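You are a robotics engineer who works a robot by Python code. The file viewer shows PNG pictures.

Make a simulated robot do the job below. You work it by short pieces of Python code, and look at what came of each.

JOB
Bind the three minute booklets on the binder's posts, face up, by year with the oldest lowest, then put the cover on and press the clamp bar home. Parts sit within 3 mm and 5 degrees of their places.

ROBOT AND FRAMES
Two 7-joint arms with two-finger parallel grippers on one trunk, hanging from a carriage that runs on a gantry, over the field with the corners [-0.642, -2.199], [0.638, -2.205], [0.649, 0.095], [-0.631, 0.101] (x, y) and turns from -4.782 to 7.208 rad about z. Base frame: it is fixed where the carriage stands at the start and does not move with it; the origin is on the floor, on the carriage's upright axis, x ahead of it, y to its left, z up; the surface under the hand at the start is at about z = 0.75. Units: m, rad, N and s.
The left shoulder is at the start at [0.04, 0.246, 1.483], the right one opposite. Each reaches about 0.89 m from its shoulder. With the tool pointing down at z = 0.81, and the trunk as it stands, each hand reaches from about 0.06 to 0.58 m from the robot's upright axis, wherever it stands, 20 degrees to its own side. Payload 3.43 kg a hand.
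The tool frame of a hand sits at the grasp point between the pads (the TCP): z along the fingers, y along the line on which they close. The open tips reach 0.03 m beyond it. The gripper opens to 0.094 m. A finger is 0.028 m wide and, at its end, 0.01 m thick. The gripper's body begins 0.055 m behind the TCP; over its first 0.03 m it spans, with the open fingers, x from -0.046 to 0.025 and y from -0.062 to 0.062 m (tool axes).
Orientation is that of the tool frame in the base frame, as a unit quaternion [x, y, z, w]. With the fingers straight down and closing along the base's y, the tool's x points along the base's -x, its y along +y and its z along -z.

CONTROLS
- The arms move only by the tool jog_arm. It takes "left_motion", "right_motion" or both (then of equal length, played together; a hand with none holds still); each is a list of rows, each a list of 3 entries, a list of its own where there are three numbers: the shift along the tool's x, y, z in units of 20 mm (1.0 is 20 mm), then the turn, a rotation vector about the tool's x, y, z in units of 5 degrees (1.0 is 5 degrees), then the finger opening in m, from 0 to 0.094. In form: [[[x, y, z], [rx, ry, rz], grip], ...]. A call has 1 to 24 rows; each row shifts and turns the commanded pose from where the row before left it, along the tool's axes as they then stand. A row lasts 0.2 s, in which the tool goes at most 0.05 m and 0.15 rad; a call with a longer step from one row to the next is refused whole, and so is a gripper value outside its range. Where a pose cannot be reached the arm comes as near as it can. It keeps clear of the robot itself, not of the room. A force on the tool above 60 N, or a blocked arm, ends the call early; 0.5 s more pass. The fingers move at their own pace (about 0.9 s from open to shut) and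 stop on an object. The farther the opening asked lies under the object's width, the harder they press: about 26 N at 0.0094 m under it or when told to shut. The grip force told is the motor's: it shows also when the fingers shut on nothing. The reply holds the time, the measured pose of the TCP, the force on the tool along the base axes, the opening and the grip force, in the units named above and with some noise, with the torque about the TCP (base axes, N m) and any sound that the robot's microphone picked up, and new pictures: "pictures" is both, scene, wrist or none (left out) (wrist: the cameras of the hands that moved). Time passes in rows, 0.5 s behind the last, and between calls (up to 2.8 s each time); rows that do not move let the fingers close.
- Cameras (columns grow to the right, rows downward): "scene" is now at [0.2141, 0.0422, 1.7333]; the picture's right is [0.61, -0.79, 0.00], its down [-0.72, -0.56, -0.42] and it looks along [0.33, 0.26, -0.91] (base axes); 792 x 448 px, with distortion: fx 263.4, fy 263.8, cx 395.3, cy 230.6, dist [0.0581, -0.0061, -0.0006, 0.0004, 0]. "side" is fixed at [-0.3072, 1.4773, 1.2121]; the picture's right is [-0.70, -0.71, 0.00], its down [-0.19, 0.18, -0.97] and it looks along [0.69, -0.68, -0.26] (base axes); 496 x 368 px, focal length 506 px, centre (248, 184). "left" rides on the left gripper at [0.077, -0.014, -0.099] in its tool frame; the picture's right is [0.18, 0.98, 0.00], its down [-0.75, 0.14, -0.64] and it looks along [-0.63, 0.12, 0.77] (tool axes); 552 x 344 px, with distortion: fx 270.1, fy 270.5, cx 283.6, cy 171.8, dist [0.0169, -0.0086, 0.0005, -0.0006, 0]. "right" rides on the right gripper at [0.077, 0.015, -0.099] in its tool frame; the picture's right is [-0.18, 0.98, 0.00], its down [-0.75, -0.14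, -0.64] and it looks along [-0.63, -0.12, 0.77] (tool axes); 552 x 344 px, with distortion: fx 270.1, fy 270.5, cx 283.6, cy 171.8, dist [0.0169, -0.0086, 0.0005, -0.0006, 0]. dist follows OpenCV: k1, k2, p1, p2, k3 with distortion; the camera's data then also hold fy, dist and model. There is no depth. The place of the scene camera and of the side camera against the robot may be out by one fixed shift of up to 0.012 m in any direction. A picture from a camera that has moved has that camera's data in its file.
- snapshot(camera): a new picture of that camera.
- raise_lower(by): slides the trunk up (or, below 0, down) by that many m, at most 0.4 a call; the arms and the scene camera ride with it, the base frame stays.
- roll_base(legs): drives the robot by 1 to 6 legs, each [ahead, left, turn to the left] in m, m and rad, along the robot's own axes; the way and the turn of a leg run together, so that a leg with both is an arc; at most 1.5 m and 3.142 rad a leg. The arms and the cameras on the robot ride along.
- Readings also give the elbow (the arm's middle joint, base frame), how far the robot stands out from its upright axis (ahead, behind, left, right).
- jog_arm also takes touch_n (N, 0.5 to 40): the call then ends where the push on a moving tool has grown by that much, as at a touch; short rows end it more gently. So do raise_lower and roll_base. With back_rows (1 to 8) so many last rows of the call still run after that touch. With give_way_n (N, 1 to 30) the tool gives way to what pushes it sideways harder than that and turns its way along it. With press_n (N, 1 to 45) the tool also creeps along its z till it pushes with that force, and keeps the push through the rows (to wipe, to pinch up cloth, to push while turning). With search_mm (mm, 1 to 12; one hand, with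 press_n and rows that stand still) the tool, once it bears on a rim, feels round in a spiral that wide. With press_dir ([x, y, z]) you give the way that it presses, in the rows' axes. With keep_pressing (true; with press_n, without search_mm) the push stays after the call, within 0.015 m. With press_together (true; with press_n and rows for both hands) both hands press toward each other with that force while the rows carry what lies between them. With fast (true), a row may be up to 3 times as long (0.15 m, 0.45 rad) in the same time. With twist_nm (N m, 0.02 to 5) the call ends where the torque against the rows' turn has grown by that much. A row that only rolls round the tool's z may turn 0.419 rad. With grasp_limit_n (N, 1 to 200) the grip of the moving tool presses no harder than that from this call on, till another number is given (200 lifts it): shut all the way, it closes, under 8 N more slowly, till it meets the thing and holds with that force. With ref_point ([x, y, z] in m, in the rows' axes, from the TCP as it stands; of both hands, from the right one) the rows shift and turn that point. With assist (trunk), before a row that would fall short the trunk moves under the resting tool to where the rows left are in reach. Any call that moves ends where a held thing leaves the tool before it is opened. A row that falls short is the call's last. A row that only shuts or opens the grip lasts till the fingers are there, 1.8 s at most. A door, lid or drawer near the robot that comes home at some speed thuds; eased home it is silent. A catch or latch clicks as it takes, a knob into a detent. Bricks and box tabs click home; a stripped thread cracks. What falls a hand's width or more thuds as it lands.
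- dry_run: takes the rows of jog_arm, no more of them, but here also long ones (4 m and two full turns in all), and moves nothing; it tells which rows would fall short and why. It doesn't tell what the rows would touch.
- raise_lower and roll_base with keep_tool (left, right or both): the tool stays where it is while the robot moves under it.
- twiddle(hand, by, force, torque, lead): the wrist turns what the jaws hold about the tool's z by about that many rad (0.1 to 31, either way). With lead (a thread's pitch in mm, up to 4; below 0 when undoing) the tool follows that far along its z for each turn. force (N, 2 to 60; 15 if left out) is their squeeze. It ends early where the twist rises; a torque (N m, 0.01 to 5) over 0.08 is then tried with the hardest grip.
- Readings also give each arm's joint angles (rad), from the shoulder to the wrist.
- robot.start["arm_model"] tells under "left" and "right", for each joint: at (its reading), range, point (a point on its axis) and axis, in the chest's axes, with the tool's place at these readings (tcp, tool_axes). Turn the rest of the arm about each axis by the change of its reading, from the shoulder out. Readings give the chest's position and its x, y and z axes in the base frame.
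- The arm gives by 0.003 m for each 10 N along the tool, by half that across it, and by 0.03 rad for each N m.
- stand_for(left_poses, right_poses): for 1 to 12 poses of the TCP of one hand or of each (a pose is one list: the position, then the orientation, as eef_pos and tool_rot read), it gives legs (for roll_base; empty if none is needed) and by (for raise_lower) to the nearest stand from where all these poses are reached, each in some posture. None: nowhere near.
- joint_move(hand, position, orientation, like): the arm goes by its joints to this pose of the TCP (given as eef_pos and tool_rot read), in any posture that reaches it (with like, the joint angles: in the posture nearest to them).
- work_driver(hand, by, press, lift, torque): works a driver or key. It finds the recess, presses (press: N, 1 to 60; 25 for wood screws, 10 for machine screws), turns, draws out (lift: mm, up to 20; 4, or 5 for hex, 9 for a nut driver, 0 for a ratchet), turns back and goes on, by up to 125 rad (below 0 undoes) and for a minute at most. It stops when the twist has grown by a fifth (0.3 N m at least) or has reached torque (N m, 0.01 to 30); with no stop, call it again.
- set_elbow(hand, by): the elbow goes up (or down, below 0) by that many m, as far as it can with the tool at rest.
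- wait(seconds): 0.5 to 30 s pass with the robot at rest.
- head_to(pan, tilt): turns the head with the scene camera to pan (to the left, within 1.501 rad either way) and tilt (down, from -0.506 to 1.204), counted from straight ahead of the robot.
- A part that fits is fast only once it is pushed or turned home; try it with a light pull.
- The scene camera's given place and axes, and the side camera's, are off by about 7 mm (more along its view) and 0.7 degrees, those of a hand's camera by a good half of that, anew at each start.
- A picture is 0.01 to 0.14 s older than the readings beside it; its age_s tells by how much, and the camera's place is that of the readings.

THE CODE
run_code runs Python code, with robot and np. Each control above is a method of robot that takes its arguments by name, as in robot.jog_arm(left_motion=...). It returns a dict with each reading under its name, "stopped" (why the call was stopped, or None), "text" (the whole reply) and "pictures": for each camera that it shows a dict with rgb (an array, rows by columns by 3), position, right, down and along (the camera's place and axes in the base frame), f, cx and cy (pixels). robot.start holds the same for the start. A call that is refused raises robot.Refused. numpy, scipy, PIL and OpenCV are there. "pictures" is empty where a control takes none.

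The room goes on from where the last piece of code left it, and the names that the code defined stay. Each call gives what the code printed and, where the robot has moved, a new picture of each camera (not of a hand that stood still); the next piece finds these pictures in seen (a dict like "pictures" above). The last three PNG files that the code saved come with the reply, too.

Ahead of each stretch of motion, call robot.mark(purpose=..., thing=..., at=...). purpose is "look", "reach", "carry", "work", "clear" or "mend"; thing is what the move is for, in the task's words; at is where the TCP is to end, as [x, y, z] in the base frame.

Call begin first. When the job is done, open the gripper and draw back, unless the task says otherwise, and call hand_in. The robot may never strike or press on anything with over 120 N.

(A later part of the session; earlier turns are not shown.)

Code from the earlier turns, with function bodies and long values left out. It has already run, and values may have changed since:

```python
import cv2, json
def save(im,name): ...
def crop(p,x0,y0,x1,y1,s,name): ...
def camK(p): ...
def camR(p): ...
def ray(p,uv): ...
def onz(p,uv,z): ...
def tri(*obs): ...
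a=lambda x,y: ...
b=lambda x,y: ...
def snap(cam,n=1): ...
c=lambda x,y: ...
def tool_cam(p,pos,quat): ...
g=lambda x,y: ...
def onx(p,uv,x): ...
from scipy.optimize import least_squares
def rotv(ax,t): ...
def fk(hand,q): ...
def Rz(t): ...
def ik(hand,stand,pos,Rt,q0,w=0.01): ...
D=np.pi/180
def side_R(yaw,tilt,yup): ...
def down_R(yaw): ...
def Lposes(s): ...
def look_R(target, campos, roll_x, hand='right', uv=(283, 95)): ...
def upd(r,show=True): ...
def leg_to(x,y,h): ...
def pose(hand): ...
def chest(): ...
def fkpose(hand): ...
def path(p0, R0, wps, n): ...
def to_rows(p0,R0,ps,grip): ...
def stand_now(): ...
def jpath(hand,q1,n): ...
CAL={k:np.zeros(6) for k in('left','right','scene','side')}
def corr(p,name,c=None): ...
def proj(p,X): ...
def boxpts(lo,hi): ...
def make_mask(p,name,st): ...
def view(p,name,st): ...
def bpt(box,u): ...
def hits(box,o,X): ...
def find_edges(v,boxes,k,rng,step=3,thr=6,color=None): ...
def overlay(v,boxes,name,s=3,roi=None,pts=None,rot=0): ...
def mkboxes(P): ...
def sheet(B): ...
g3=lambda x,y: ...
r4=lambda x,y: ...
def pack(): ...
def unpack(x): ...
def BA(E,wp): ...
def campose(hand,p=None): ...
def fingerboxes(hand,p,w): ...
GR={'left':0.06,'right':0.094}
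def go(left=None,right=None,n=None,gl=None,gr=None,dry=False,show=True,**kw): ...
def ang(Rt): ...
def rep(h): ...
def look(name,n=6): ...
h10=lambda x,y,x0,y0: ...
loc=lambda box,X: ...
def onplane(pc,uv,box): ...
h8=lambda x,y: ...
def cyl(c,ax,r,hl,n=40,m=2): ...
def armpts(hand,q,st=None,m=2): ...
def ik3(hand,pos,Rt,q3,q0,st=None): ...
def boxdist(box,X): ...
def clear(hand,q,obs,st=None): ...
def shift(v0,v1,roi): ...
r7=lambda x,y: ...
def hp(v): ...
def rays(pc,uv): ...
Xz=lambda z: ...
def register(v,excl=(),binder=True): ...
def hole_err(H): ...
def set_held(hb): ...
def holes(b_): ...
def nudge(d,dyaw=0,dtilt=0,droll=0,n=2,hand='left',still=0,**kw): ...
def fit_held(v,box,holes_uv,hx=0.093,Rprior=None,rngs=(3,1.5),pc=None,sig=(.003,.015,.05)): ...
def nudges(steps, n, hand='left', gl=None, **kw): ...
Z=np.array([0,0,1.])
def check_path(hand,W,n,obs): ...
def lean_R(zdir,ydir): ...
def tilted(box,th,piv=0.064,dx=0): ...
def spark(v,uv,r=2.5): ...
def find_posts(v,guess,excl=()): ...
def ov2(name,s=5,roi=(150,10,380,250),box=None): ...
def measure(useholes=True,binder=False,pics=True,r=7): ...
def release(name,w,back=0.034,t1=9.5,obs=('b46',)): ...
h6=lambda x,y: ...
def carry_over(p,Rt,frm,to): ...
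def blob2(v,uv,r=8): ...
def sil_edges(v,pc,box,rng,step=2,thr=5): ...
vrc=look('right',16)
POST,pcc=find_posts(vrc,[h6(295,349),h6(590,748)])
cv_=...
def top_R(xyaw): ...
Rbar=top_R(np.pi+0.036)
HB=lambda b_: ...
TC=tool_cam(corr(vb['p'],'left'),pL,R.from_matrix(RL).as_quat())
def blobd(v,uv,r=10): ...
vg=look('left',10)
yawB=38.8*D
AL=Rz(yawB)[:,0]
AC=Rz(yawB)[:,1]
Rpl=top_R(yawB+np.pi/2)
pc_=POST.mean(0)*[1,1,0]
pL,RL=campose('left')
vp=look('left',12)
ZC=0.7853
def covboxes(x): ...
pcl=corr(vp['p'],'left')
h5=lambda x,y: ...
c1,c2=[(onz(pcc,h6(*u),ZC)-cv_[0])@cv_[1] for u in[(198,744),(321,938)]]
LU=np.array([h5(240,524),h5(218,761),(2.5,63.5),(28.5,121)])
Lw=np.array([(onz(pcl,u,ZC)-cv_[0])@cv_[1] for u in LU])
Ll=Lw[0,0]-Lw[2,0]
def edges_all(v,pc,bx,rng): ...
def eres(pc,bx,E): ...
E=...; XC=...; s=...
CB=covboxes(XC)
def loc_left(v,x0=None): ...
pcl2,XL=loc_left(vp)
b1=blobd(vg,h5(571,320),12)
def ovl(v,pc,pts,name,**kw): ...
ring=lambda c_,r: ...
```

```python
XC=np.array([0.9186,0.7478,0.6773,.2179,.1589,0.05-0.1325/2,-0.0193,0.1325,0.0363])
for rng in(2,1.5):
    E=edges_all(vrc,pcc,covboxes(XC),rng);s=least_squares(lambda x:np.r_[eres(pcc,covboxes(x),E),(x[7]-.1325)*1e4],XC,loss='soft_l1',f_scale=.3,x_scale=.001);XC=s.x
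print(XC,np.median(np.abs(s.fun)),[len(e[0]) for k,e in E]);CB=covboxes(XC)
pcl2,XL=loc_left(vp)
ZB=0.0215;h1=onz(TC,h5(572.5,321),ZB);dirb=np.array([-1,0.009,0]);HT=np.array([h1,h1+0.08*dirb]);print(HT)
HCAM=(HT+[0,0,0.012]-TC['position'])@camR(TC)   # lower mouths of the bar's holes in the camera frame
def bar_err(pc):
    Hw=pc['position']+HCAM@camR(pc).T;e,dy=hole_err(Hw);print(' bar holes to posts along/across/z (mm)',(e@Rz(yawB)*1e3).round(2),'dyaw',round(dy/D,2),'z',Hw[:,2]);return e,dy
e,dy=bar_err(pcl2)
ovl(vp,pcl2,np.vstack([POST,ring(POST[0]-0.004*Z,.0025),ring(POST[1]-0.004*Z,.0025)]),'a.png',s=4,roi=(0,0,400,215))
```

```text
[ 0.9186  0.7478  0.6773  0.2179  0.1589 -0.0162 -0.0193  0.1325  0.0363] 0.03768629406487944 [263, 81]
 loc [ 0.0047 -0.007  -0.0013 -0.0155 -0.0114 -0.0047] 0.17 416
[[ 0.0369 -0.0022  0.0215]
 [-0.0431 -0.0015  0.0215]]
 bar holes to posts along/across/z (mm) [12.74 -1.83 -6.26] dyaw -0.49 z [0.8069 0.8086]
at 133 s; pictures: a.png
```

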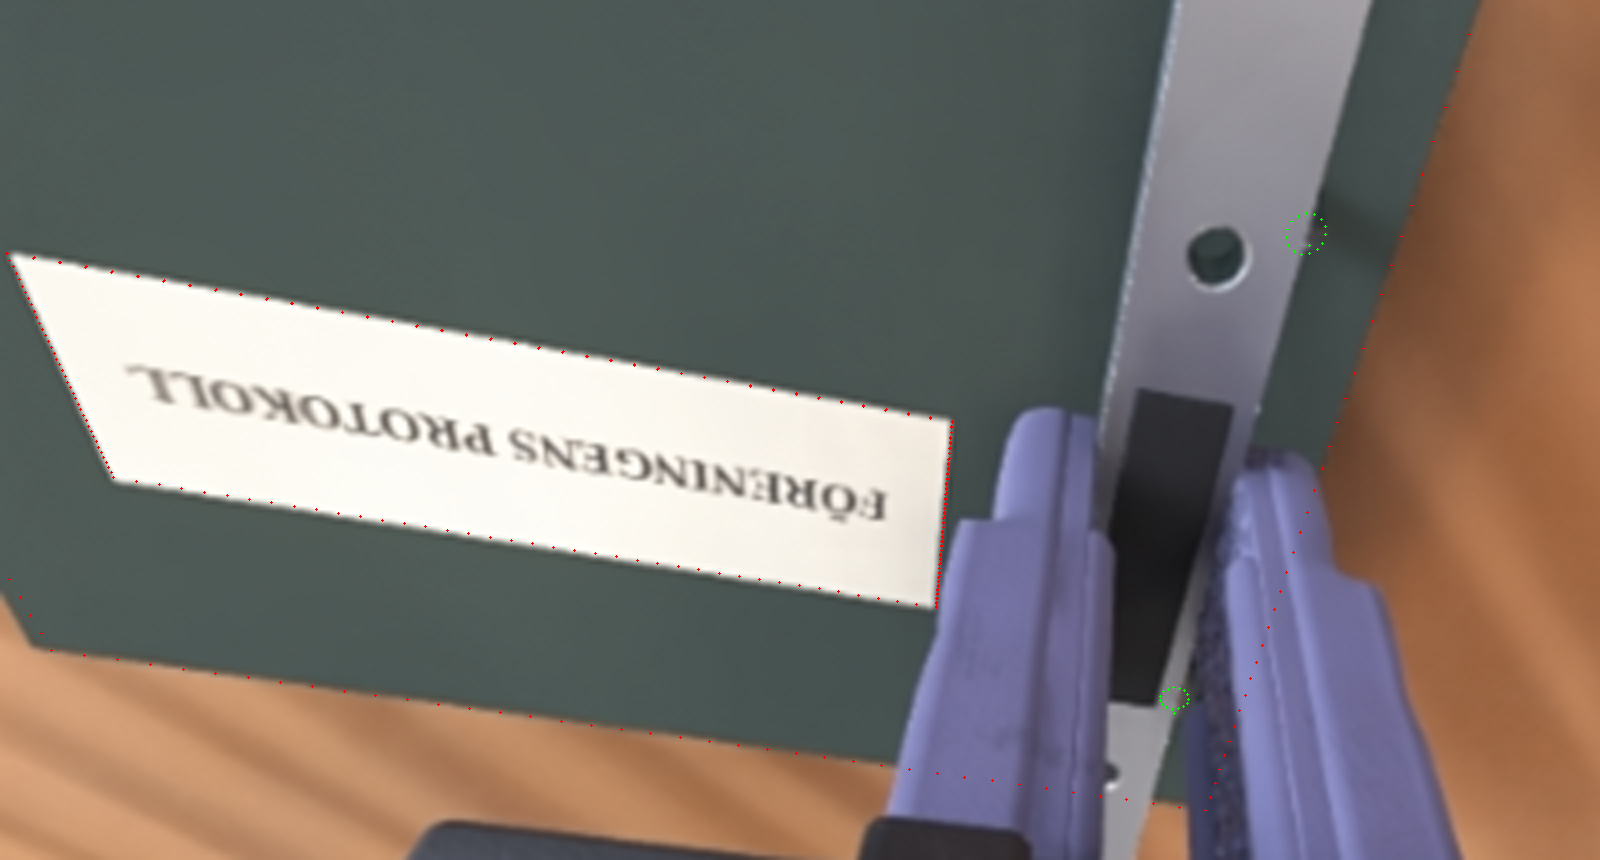

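```python
pL,RL=campose('left');exy=e*[1,1,0]
go(left=[(pL+exy-0.002*Z,Rz(dy)@RL),(pL+exy-0.004*Z,Rz(dy)@RL)],n=[2,1])
def bar_look(name='a.png'):
    global XL
    v=look('left',12);pc,XL=loc_left(v,XL);e,dy=bar_err(pc);ovl(v,pc,POST,name,s=6,roi=(225,20,375,215))
    vs=look('side',6);overlay(vs,{},'b.png',s=10,roi=(75,175,145,228));return e,dy,v,pc
e,dy,v,pc=bar_look()
```

```text
left [0.9931 0.8042 0.8405] yaw/tilt/roll [-19.19  89.86  -0.12] read [0.9928, 0.802, 0.8389] F [0.6, 0.4, -1.0] T [0.03, 0.0, 0.01] w 0.0169 26.3 q [0.66, 0.445, 0.541, 0.836, -0.513, -1.618, -1.33]
 loc [ 0.0024 -0.0189  0.0056 -0.0716 -0.0094 -0.0106] 0.07 348
 bar holes to posts along/across/z (mm) [1.53 4.21 4.86] dyaw -0.26 z [0.7936 0.7996]
at 134 s; pictures: scene, left, side, a.png, b.png
```

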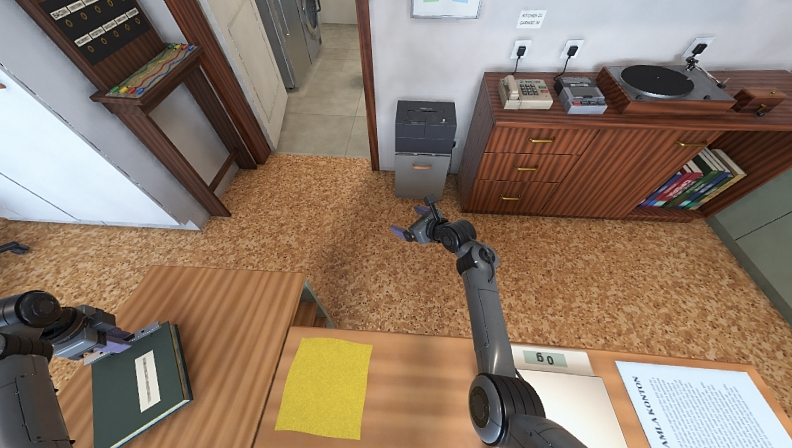

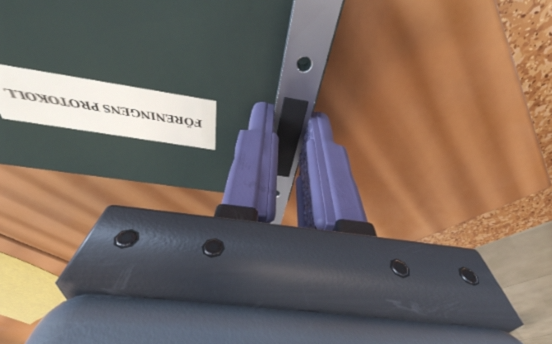

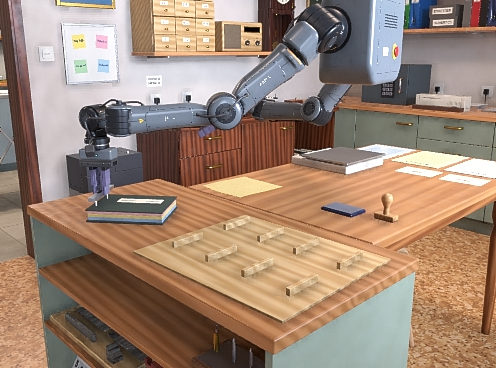

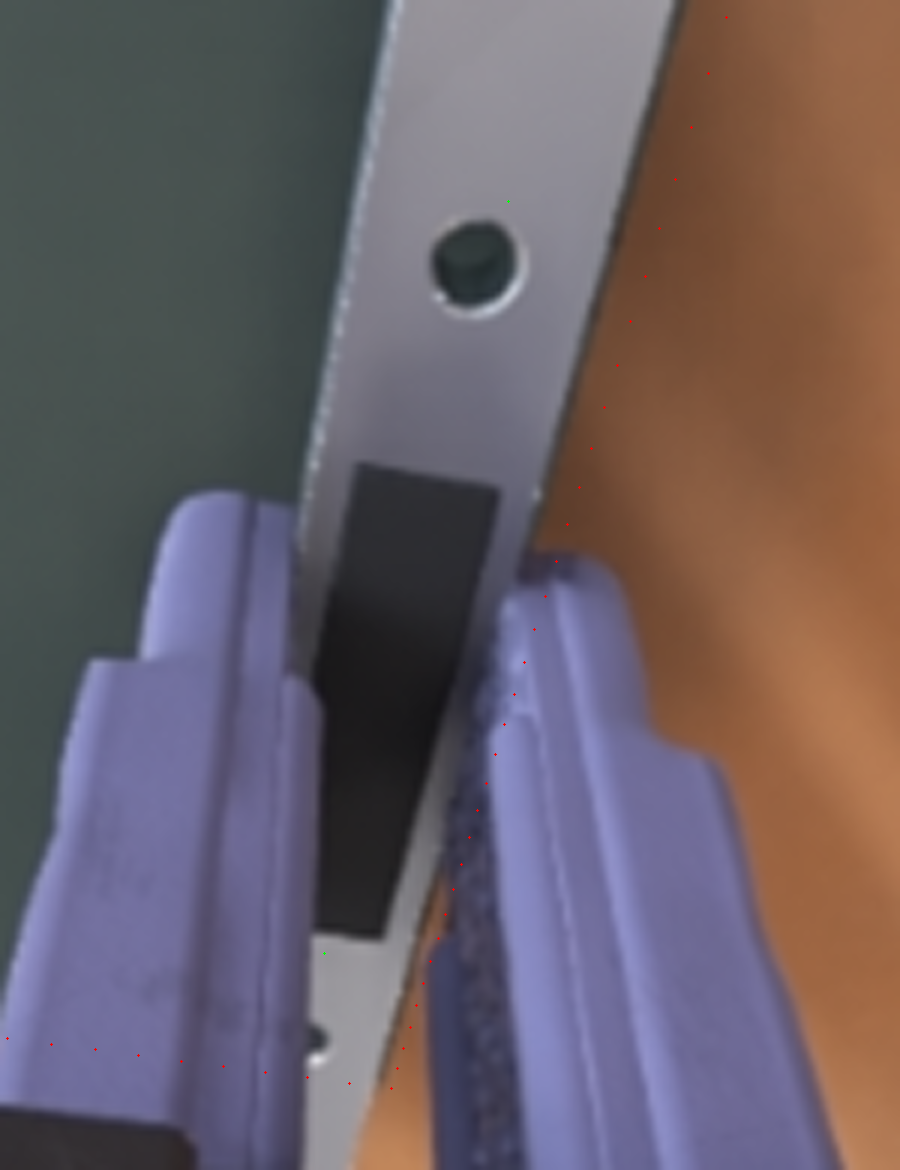

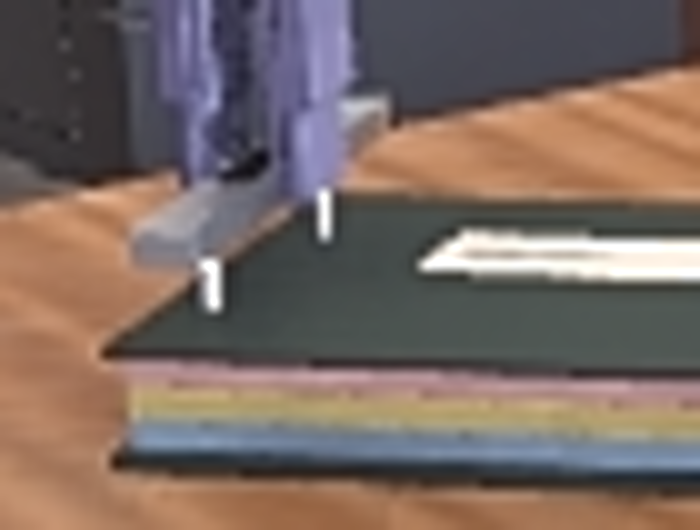

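```python
XL0=np.array([0.0047,-0.007,-0.0013,-0.0155,-0.0114,-0.0047]);pcl2=corr(corr(vp['p'],'left'),'left',XL0)
X2=XC.copy()
for rng in(4,1.5):
    E=edges_all(vp,pcl2,covboxes(X2),rng);X2=least_squares(lambda x:np.r_[eres(pcl2,covboxes(x),E),(x-XC)*100],X2,loss='soft_l1',f_scale=.3,x_scale=.001).x
CB=covboxes(X2)
def loc_left(v,x0=None):
    v['mask']=v['mask'].copy();cv2.fillPoly(v['mask'],[np.array([(287,0),(349,0),(287,228),(255,228)],np.int32)],1)
    pc=corr(corr(v['p'],'left'),'left',XL0);x=np.zeros(4)
    def mk(x):
        q=dict(pc);q['position']=pc['position']+x[:3];q['right'],q['down'],q['along']=(Rz(x[3])@camR(pc)).T;return q
    for rng in(6,2.5,1.5):
        E=edges_all(v,mk(x),CB,rng);s=least_squares(lambda x:np.r_[eres(mk(x),CB,E),x[2]/.0005],x,loss='soft_l1',f_scale=.3,x_scale=.001);x=s.x
    print(' loc',x,np.median(np.abs(s.fun)).round(2),len(s.fun));return mk(x),x
bar_err(loc_left(vp)[0]);e,dy,v,pc=bar_look()
```

```text
loc [ 0.  0. -0. -0.] 0.06 416
 bar holes to posts along/across/z (mm) [12.73 -1.86 -6.22] dyaw -0.49 z [0.8069 0.8085]
 loc [-0.0007  0.0003 -0.0003  0.0006] 0.06 341
 bar holes to posts along/across/z (mm) [ 0.25  0.58 -2.95] dyaw 0.03 z [0.8037 0.8052]
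at 134 s; pictures: a.png, b.png
```

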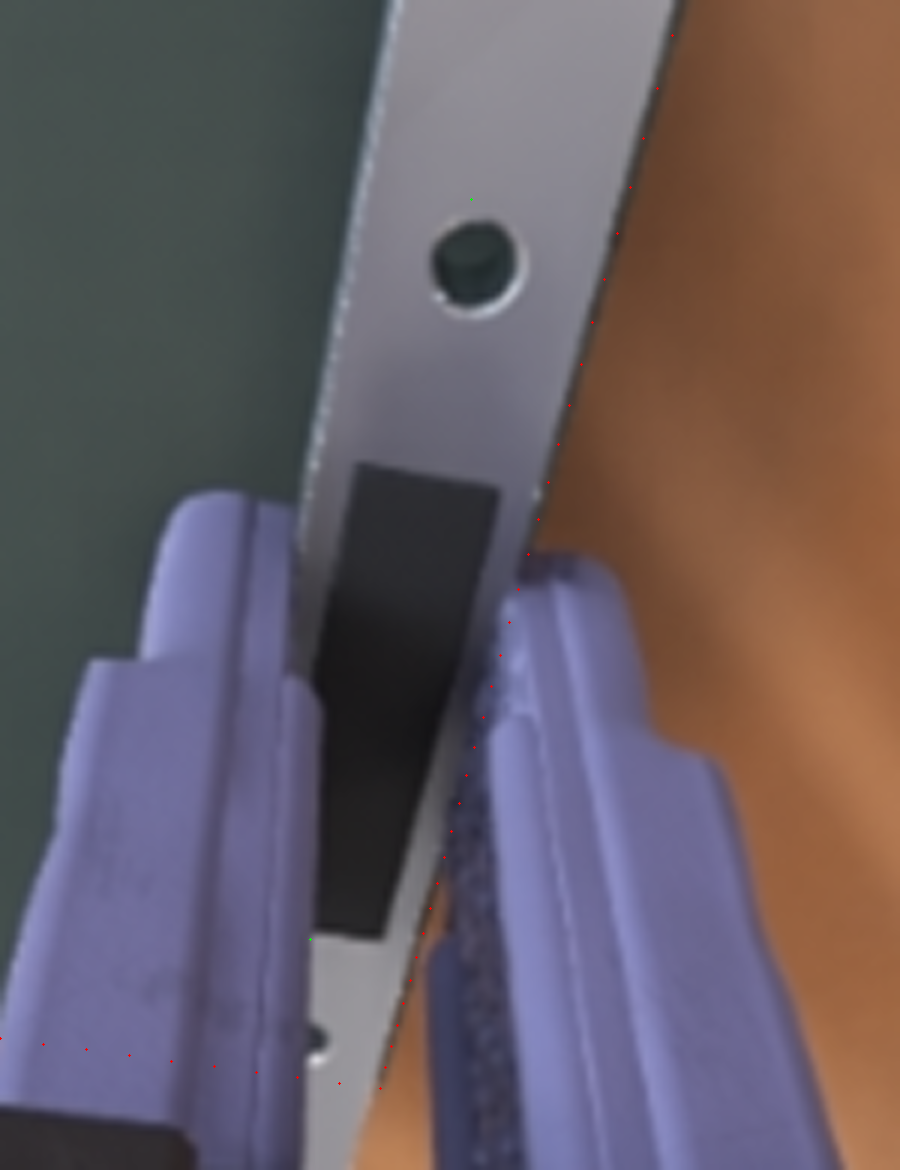

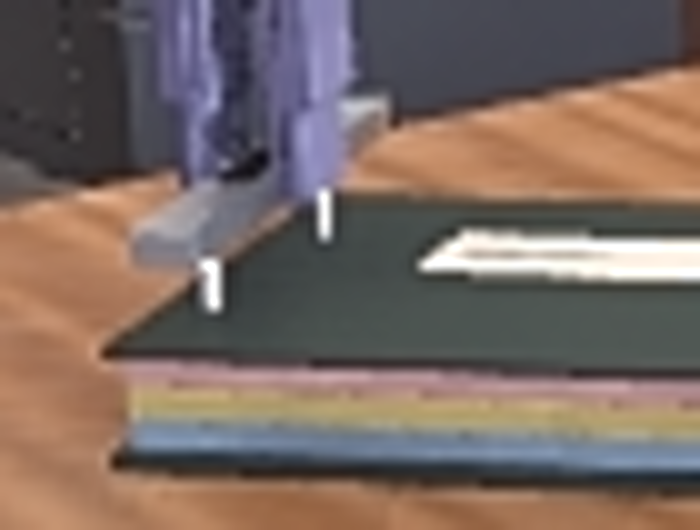

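```python
pL,RL=campose('left');exy=e*[1,1,0]*0.7
go(left=[(pL+exy-0.002*Z,RL),(pL+exy-0.012*Z,RL)],n=[1,5],touch_n=5)
e,dy,v,pc=bar_look()
```

```text
left [0.9908 0.8053 0.8278] yaw/tilt/roll [34.49 89.7  -0.02] read [0.9909, 0.8043, 0.8277] F [-0.1, 1.3, 1.1] T [0.01, -0.01, 0.04] w 0.0169 26.2 q [0.656, 0.452, 0.522, 0.803, -0.503, -1.578, -1.33]
 loc [ 0.0012 -0.0001  0.0008  0.0014] 0.05 336
 bar holes to posts along/across/z (mm) [-0.03 -0.25  8.56] dyaw -0.07 z [0.7922 0.7936]
at 135 s; pictures: scene, left, side, a.png, b.png
```

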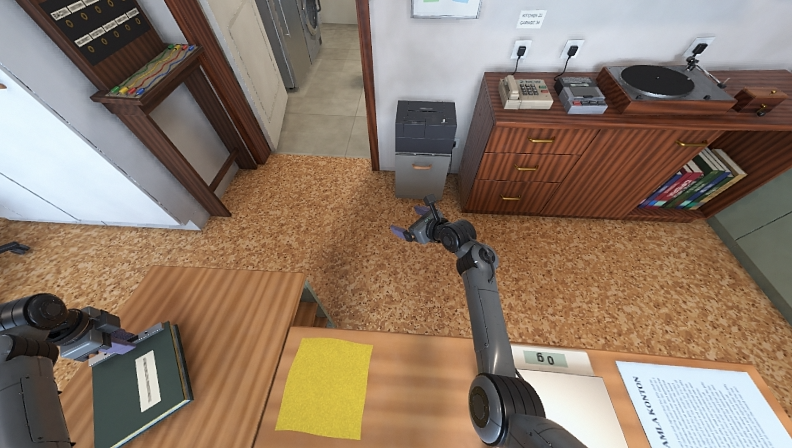

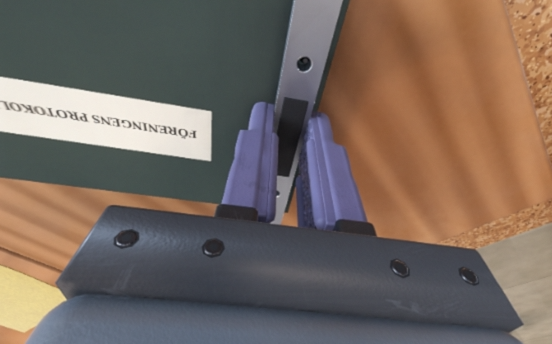

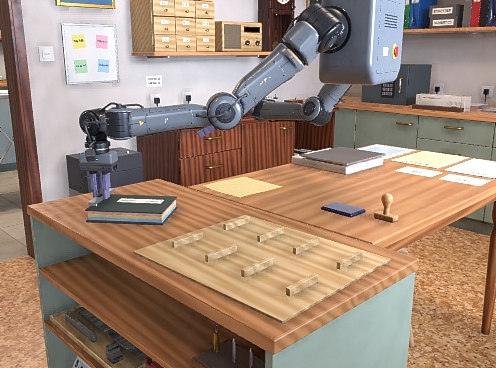

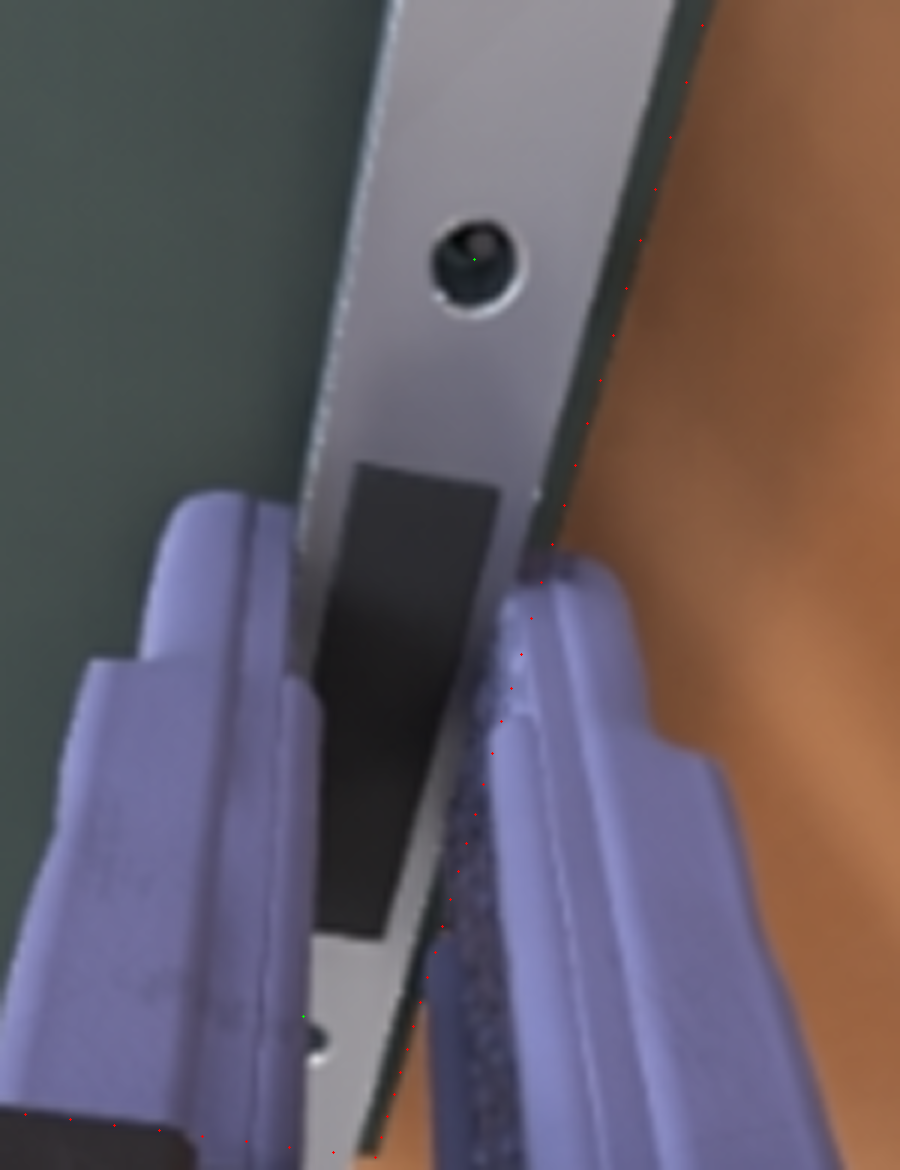

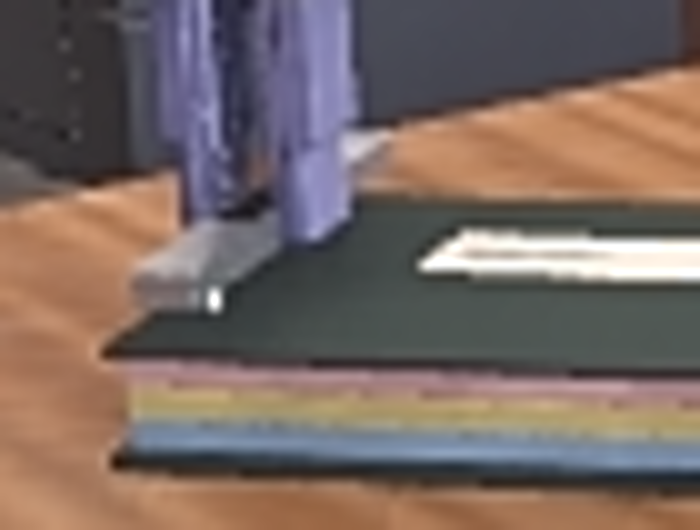

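```python
pL,RL=campose('left')
robot.mark(purpose='work',thing='clamp bar',at=(pL-0.008*Z).tolist())
r=go(left=[(pL-0.017*Z,RL)],n=[10],touch_n=25);print(r['text'].split('right_eef')[0],[l for l in r['text'].split('\n') if 'sound' in l or 'click' in l])
e,dy,v,pc=bar_look()
```

```text
left [0.992  0.8063 0.8202] yaw/tilt/roll [-141.91   89.87    0.  ] read [0.9921, 0.8038, 0.8182] F [-4.5, -7.4, 21.3] T [-0.09, 0.22, -0.02] w 0.017 26.2 q [0.665, 0.463, 0.501, 0.757, -0.49, -1.546, -1.335]
{'heard': 'snap'}
time_s: 137.7
left_eef_pos: [0.9921, 0.8038, 0.8182]
left_tool_rot: [0.433, 0.901, 0.0, 0.0]
left_contact_force: [-4.5, -7.4, 21.3]
left_ft_torque: [-0.09, 0.22, -0.02]
left_width: 0.017
left_gripper_force: 26.2
left_joint angles: [0.665, 0.463, 0.501, 0.757, -0.49, -1.546, -1.335]
left_elbow: [0.7528, 0.545, 1.049]
 []
 loc [ 0.0003 -0.0005 -0.0007  0.0015] 0.08 367
 bar holes to posts along/across/z (mm) [-0.44 -0.55 17.74] dyaw -0.07 z [0.7831 0.7845]
at 138 s; pictures: scene, left, side, a.png, b.png
```

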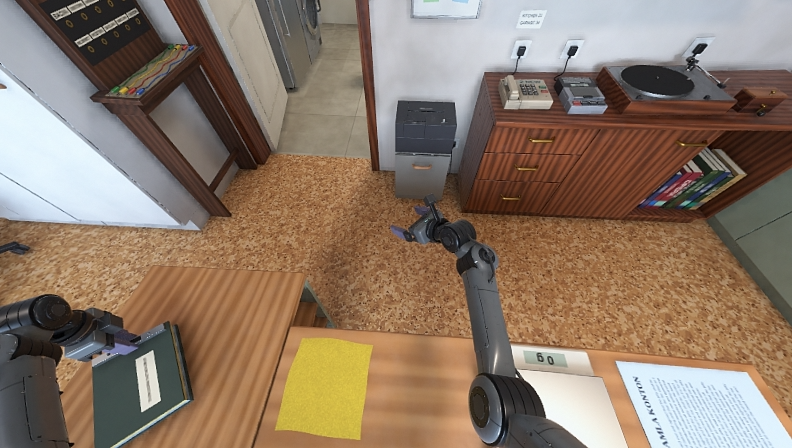

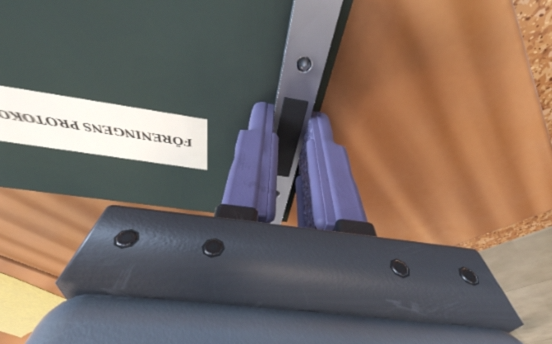

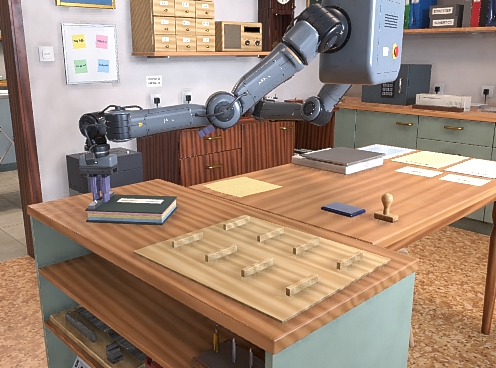

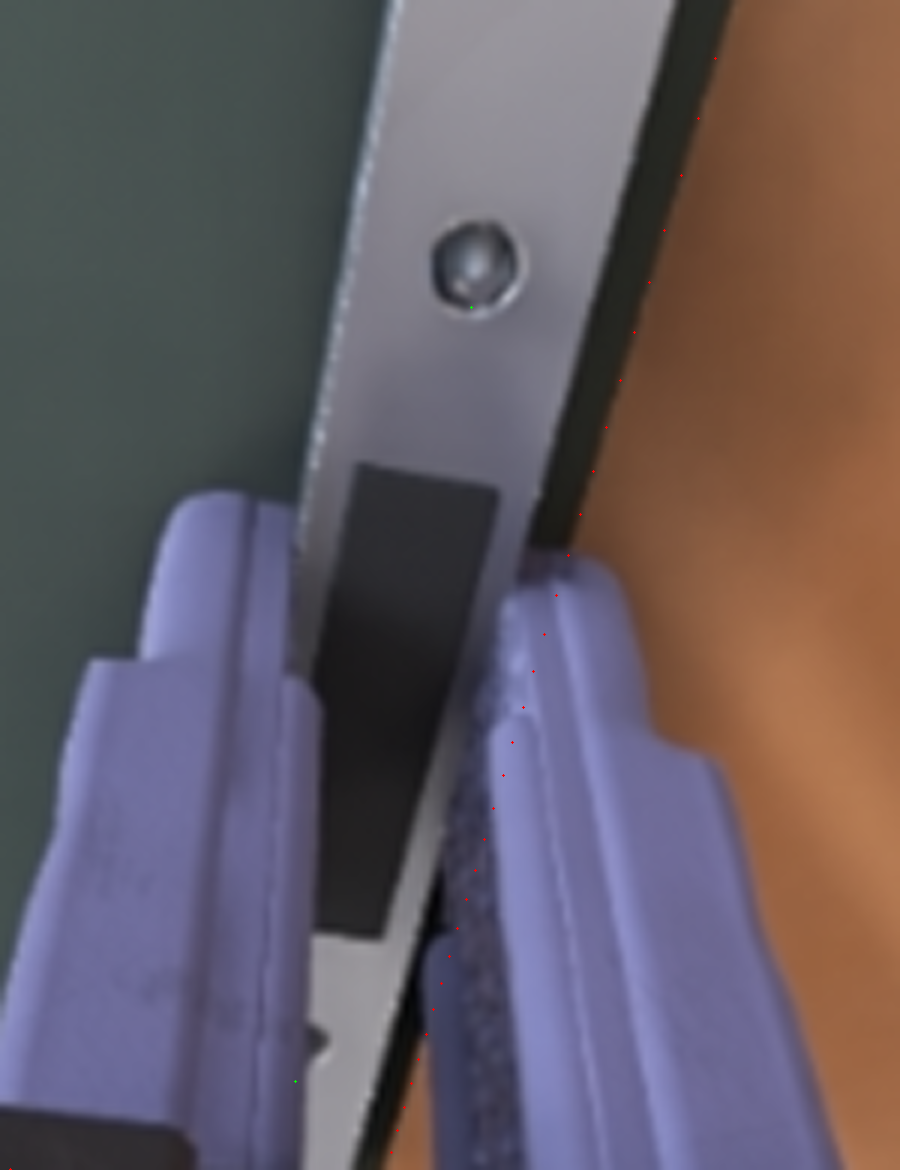

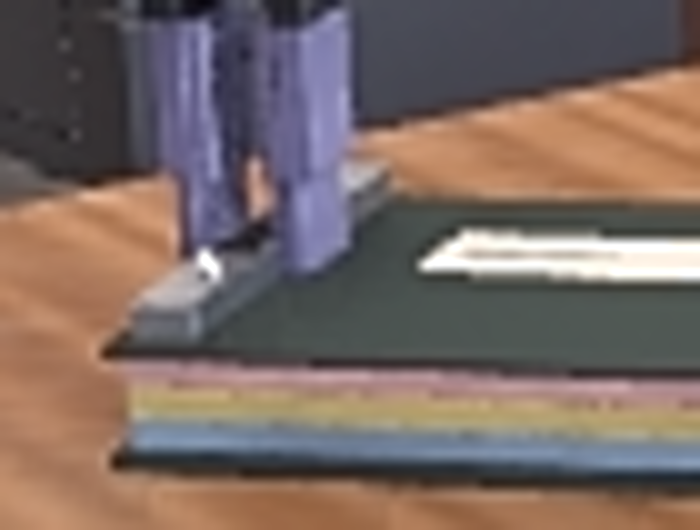

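```python
vpress=v;pL,RL=campose('left')
robot.mark(purpose='work',thing='clamp bar',at=(pL+0.002*Z).tolist())
r=go(left=[(pL+0.0115*Z,RL),(pL+0.0115*Z,RL)],n=[4,3])
e,dy,v,pc=bar_look();print('cover shift in the hand picture',shift(vpress,v,(150,105,215,180)),'bar',shift(vpress,v,(285,45,325,110)))
```

```text
left [0.9913 0.8045 0.8214] yaw/tilt/roll [-2.39 89.85 -0.1 ] read [0.9912, 0.8034, 0.8195] F [1.1, -0.1, -6.2] T [0.08, 0.02, -0.06] w 0.0169 26.0 q [0.658, 0.457, 0.508, 0.777, -0.499, -1.553, -1.332]
{'left_mean force': [1.26, 1.35, -5.25], 'right_mean force': [-0.51, -0.05, -0.07]}
 loc [ 0.0003  0.001  -0.0016  0.0092] 0.06 373
 bar holes to posts along/across/z (mm) [-0.46 -0.75 17.45] dyaw -0.28 z [0.7833 0.7848]
cover shift in the hand picture (array([ 0.0423, -0.0783], dtype=float32), 1.0) bar (array([0.1363, 0.0769], dtype=float32), 0.996)
at 139 s; pictures: scene, side, a.png, b.png
```

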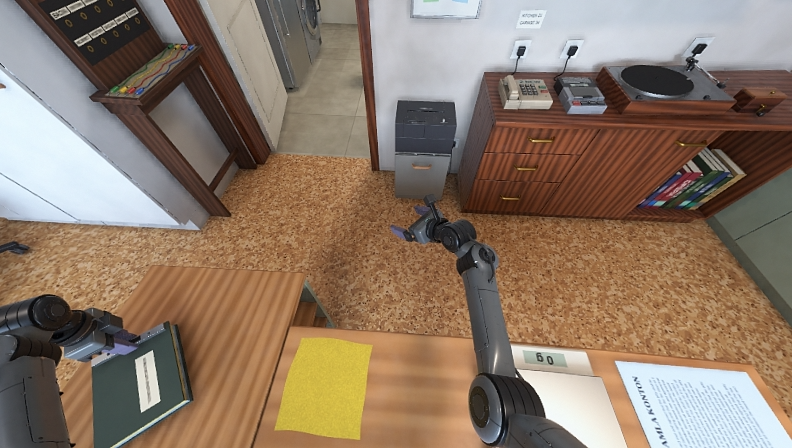

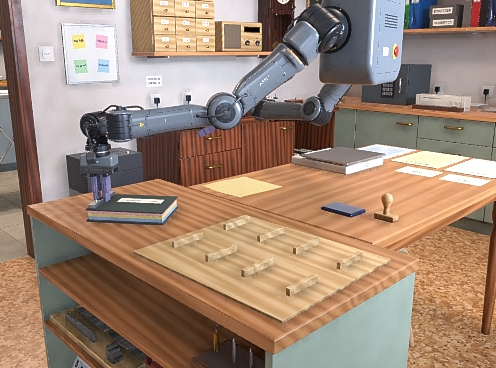

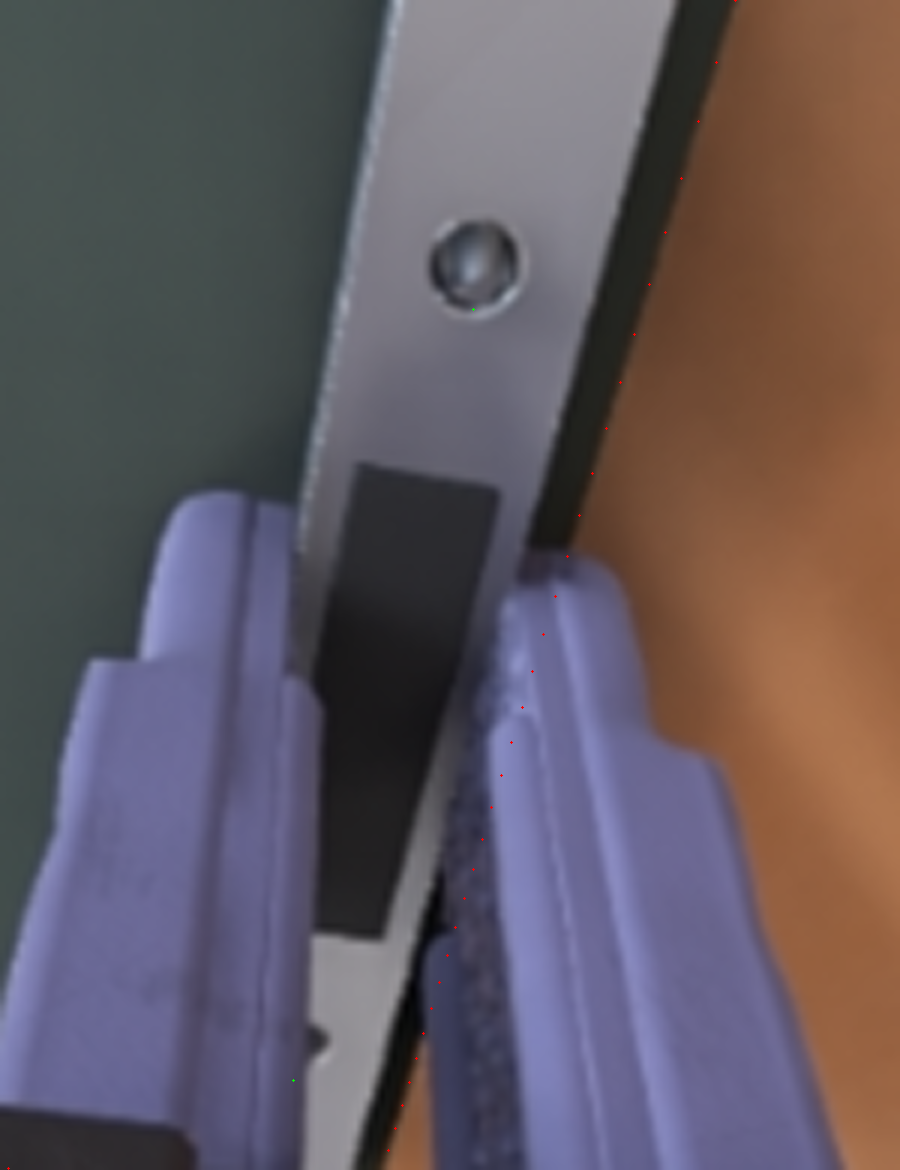

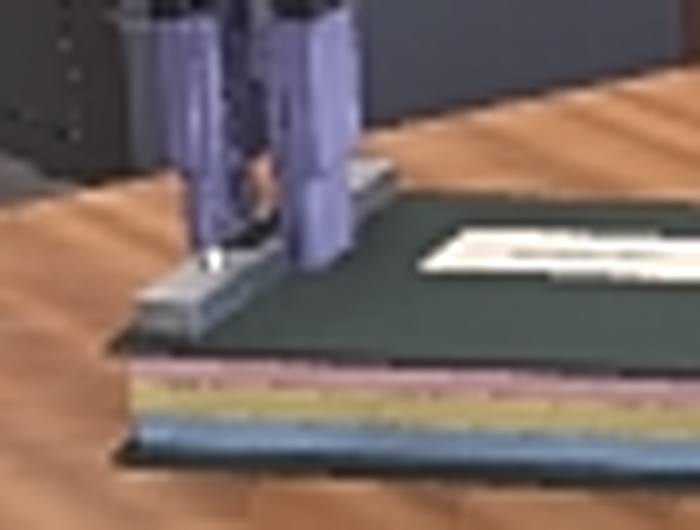

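```python
pL,RL=campose('left');pe=pL+0.10*Z-0.05*AL
robot.mark(purpose='clear',thing='clamp bar',at=pe.tolist())
r=go(left=[(pL-0.0035*Z,RL),(pL-0.0035*Z,RL),(pL+0.04*Z,RL),(pe,RL)],n=[2,5,2,3],gl=[0,0]+[0.07]*10)
vf=look('left',10);crop(vf['p'],100,0,450,230,4,'a.png')
vs=look('side',8);crop(vs['p'],75,180,190,232,10,'b.png')
vsn=look('scene',8);crop(vsn['p'],60,290,220,448,6,'c.png')
```

```text
left [0.9531 0.7724 0.9215] yaw/tilt/roll [ 8.78 89.53 -0.23] read [0.9526, 0.7708, 0.9204] F [0.5, -0.1, -0.2] T [0.03, 0.02, -0.02] w 0.0703 0.0 q [0.607, 0.267, 0.782, 1.306, -0.642, -1.99, -1.347]
at 143 s; pictures: scene, left, side, a.png, b.png, c.png
```

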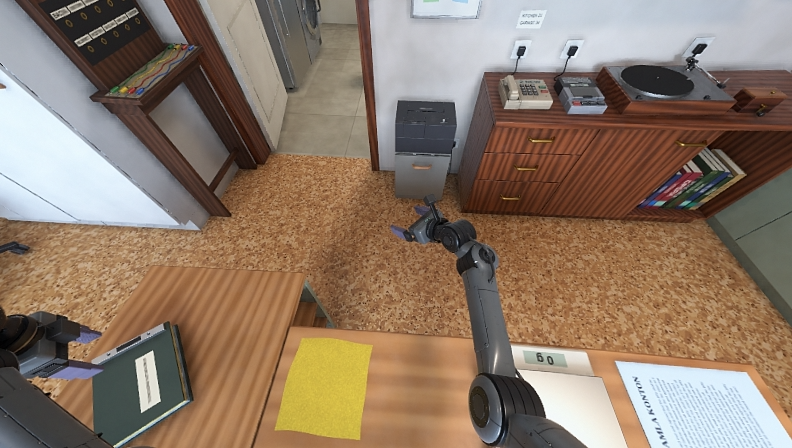

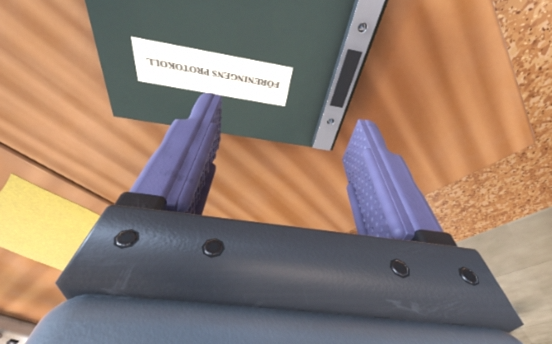

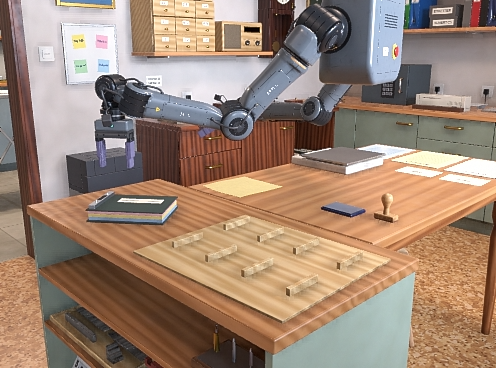

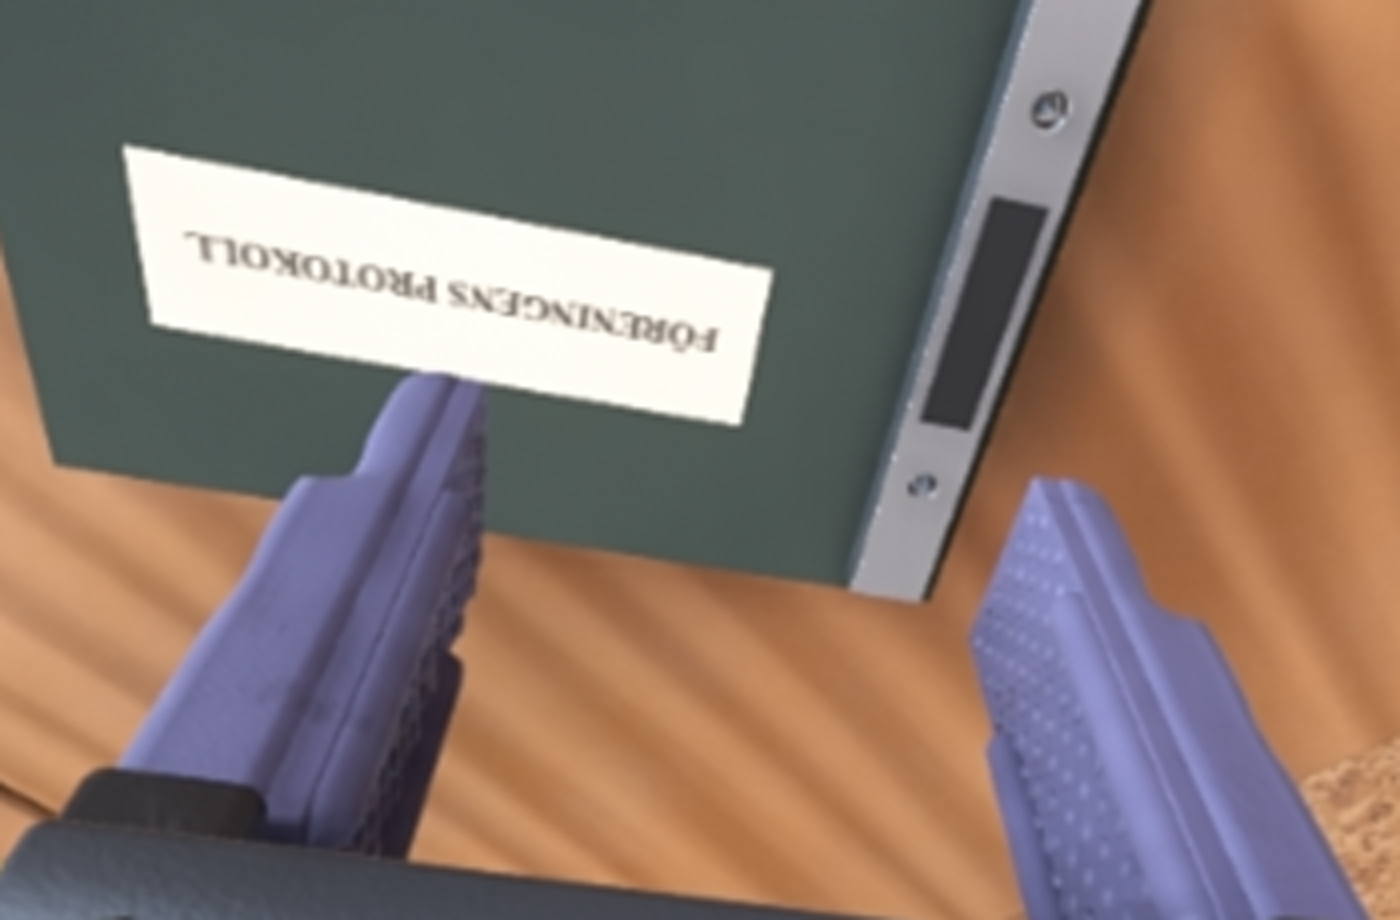

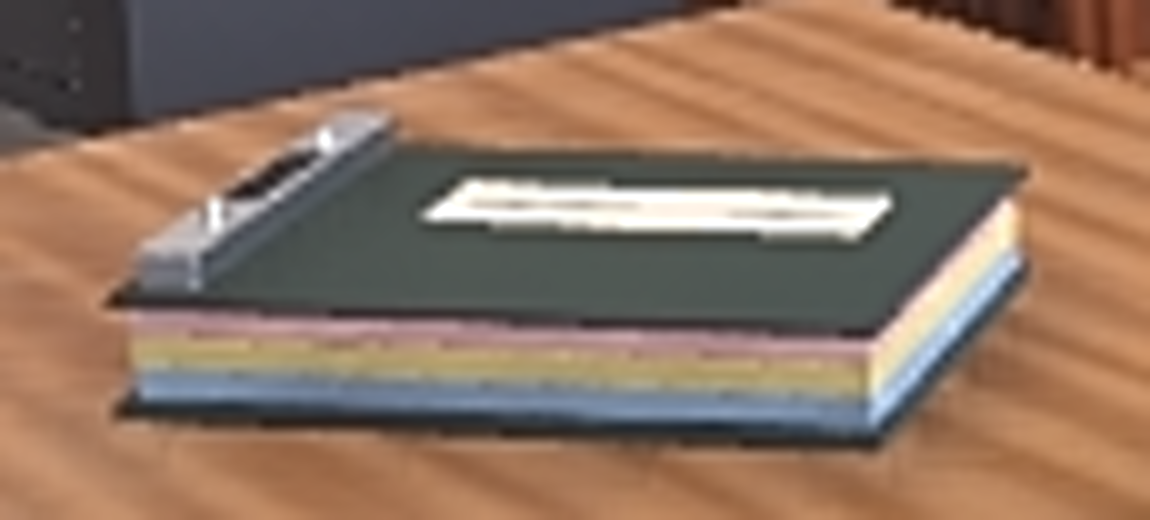

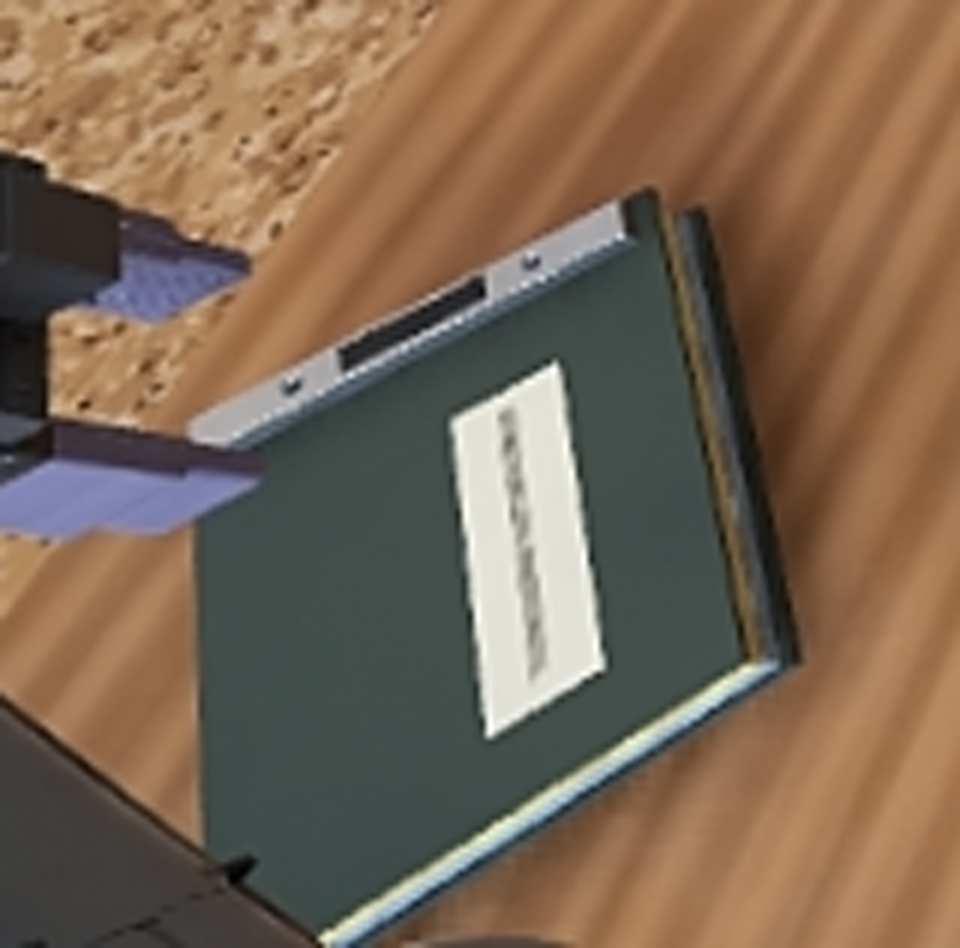

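Request:
hand_in()

```text
Handed in.
```

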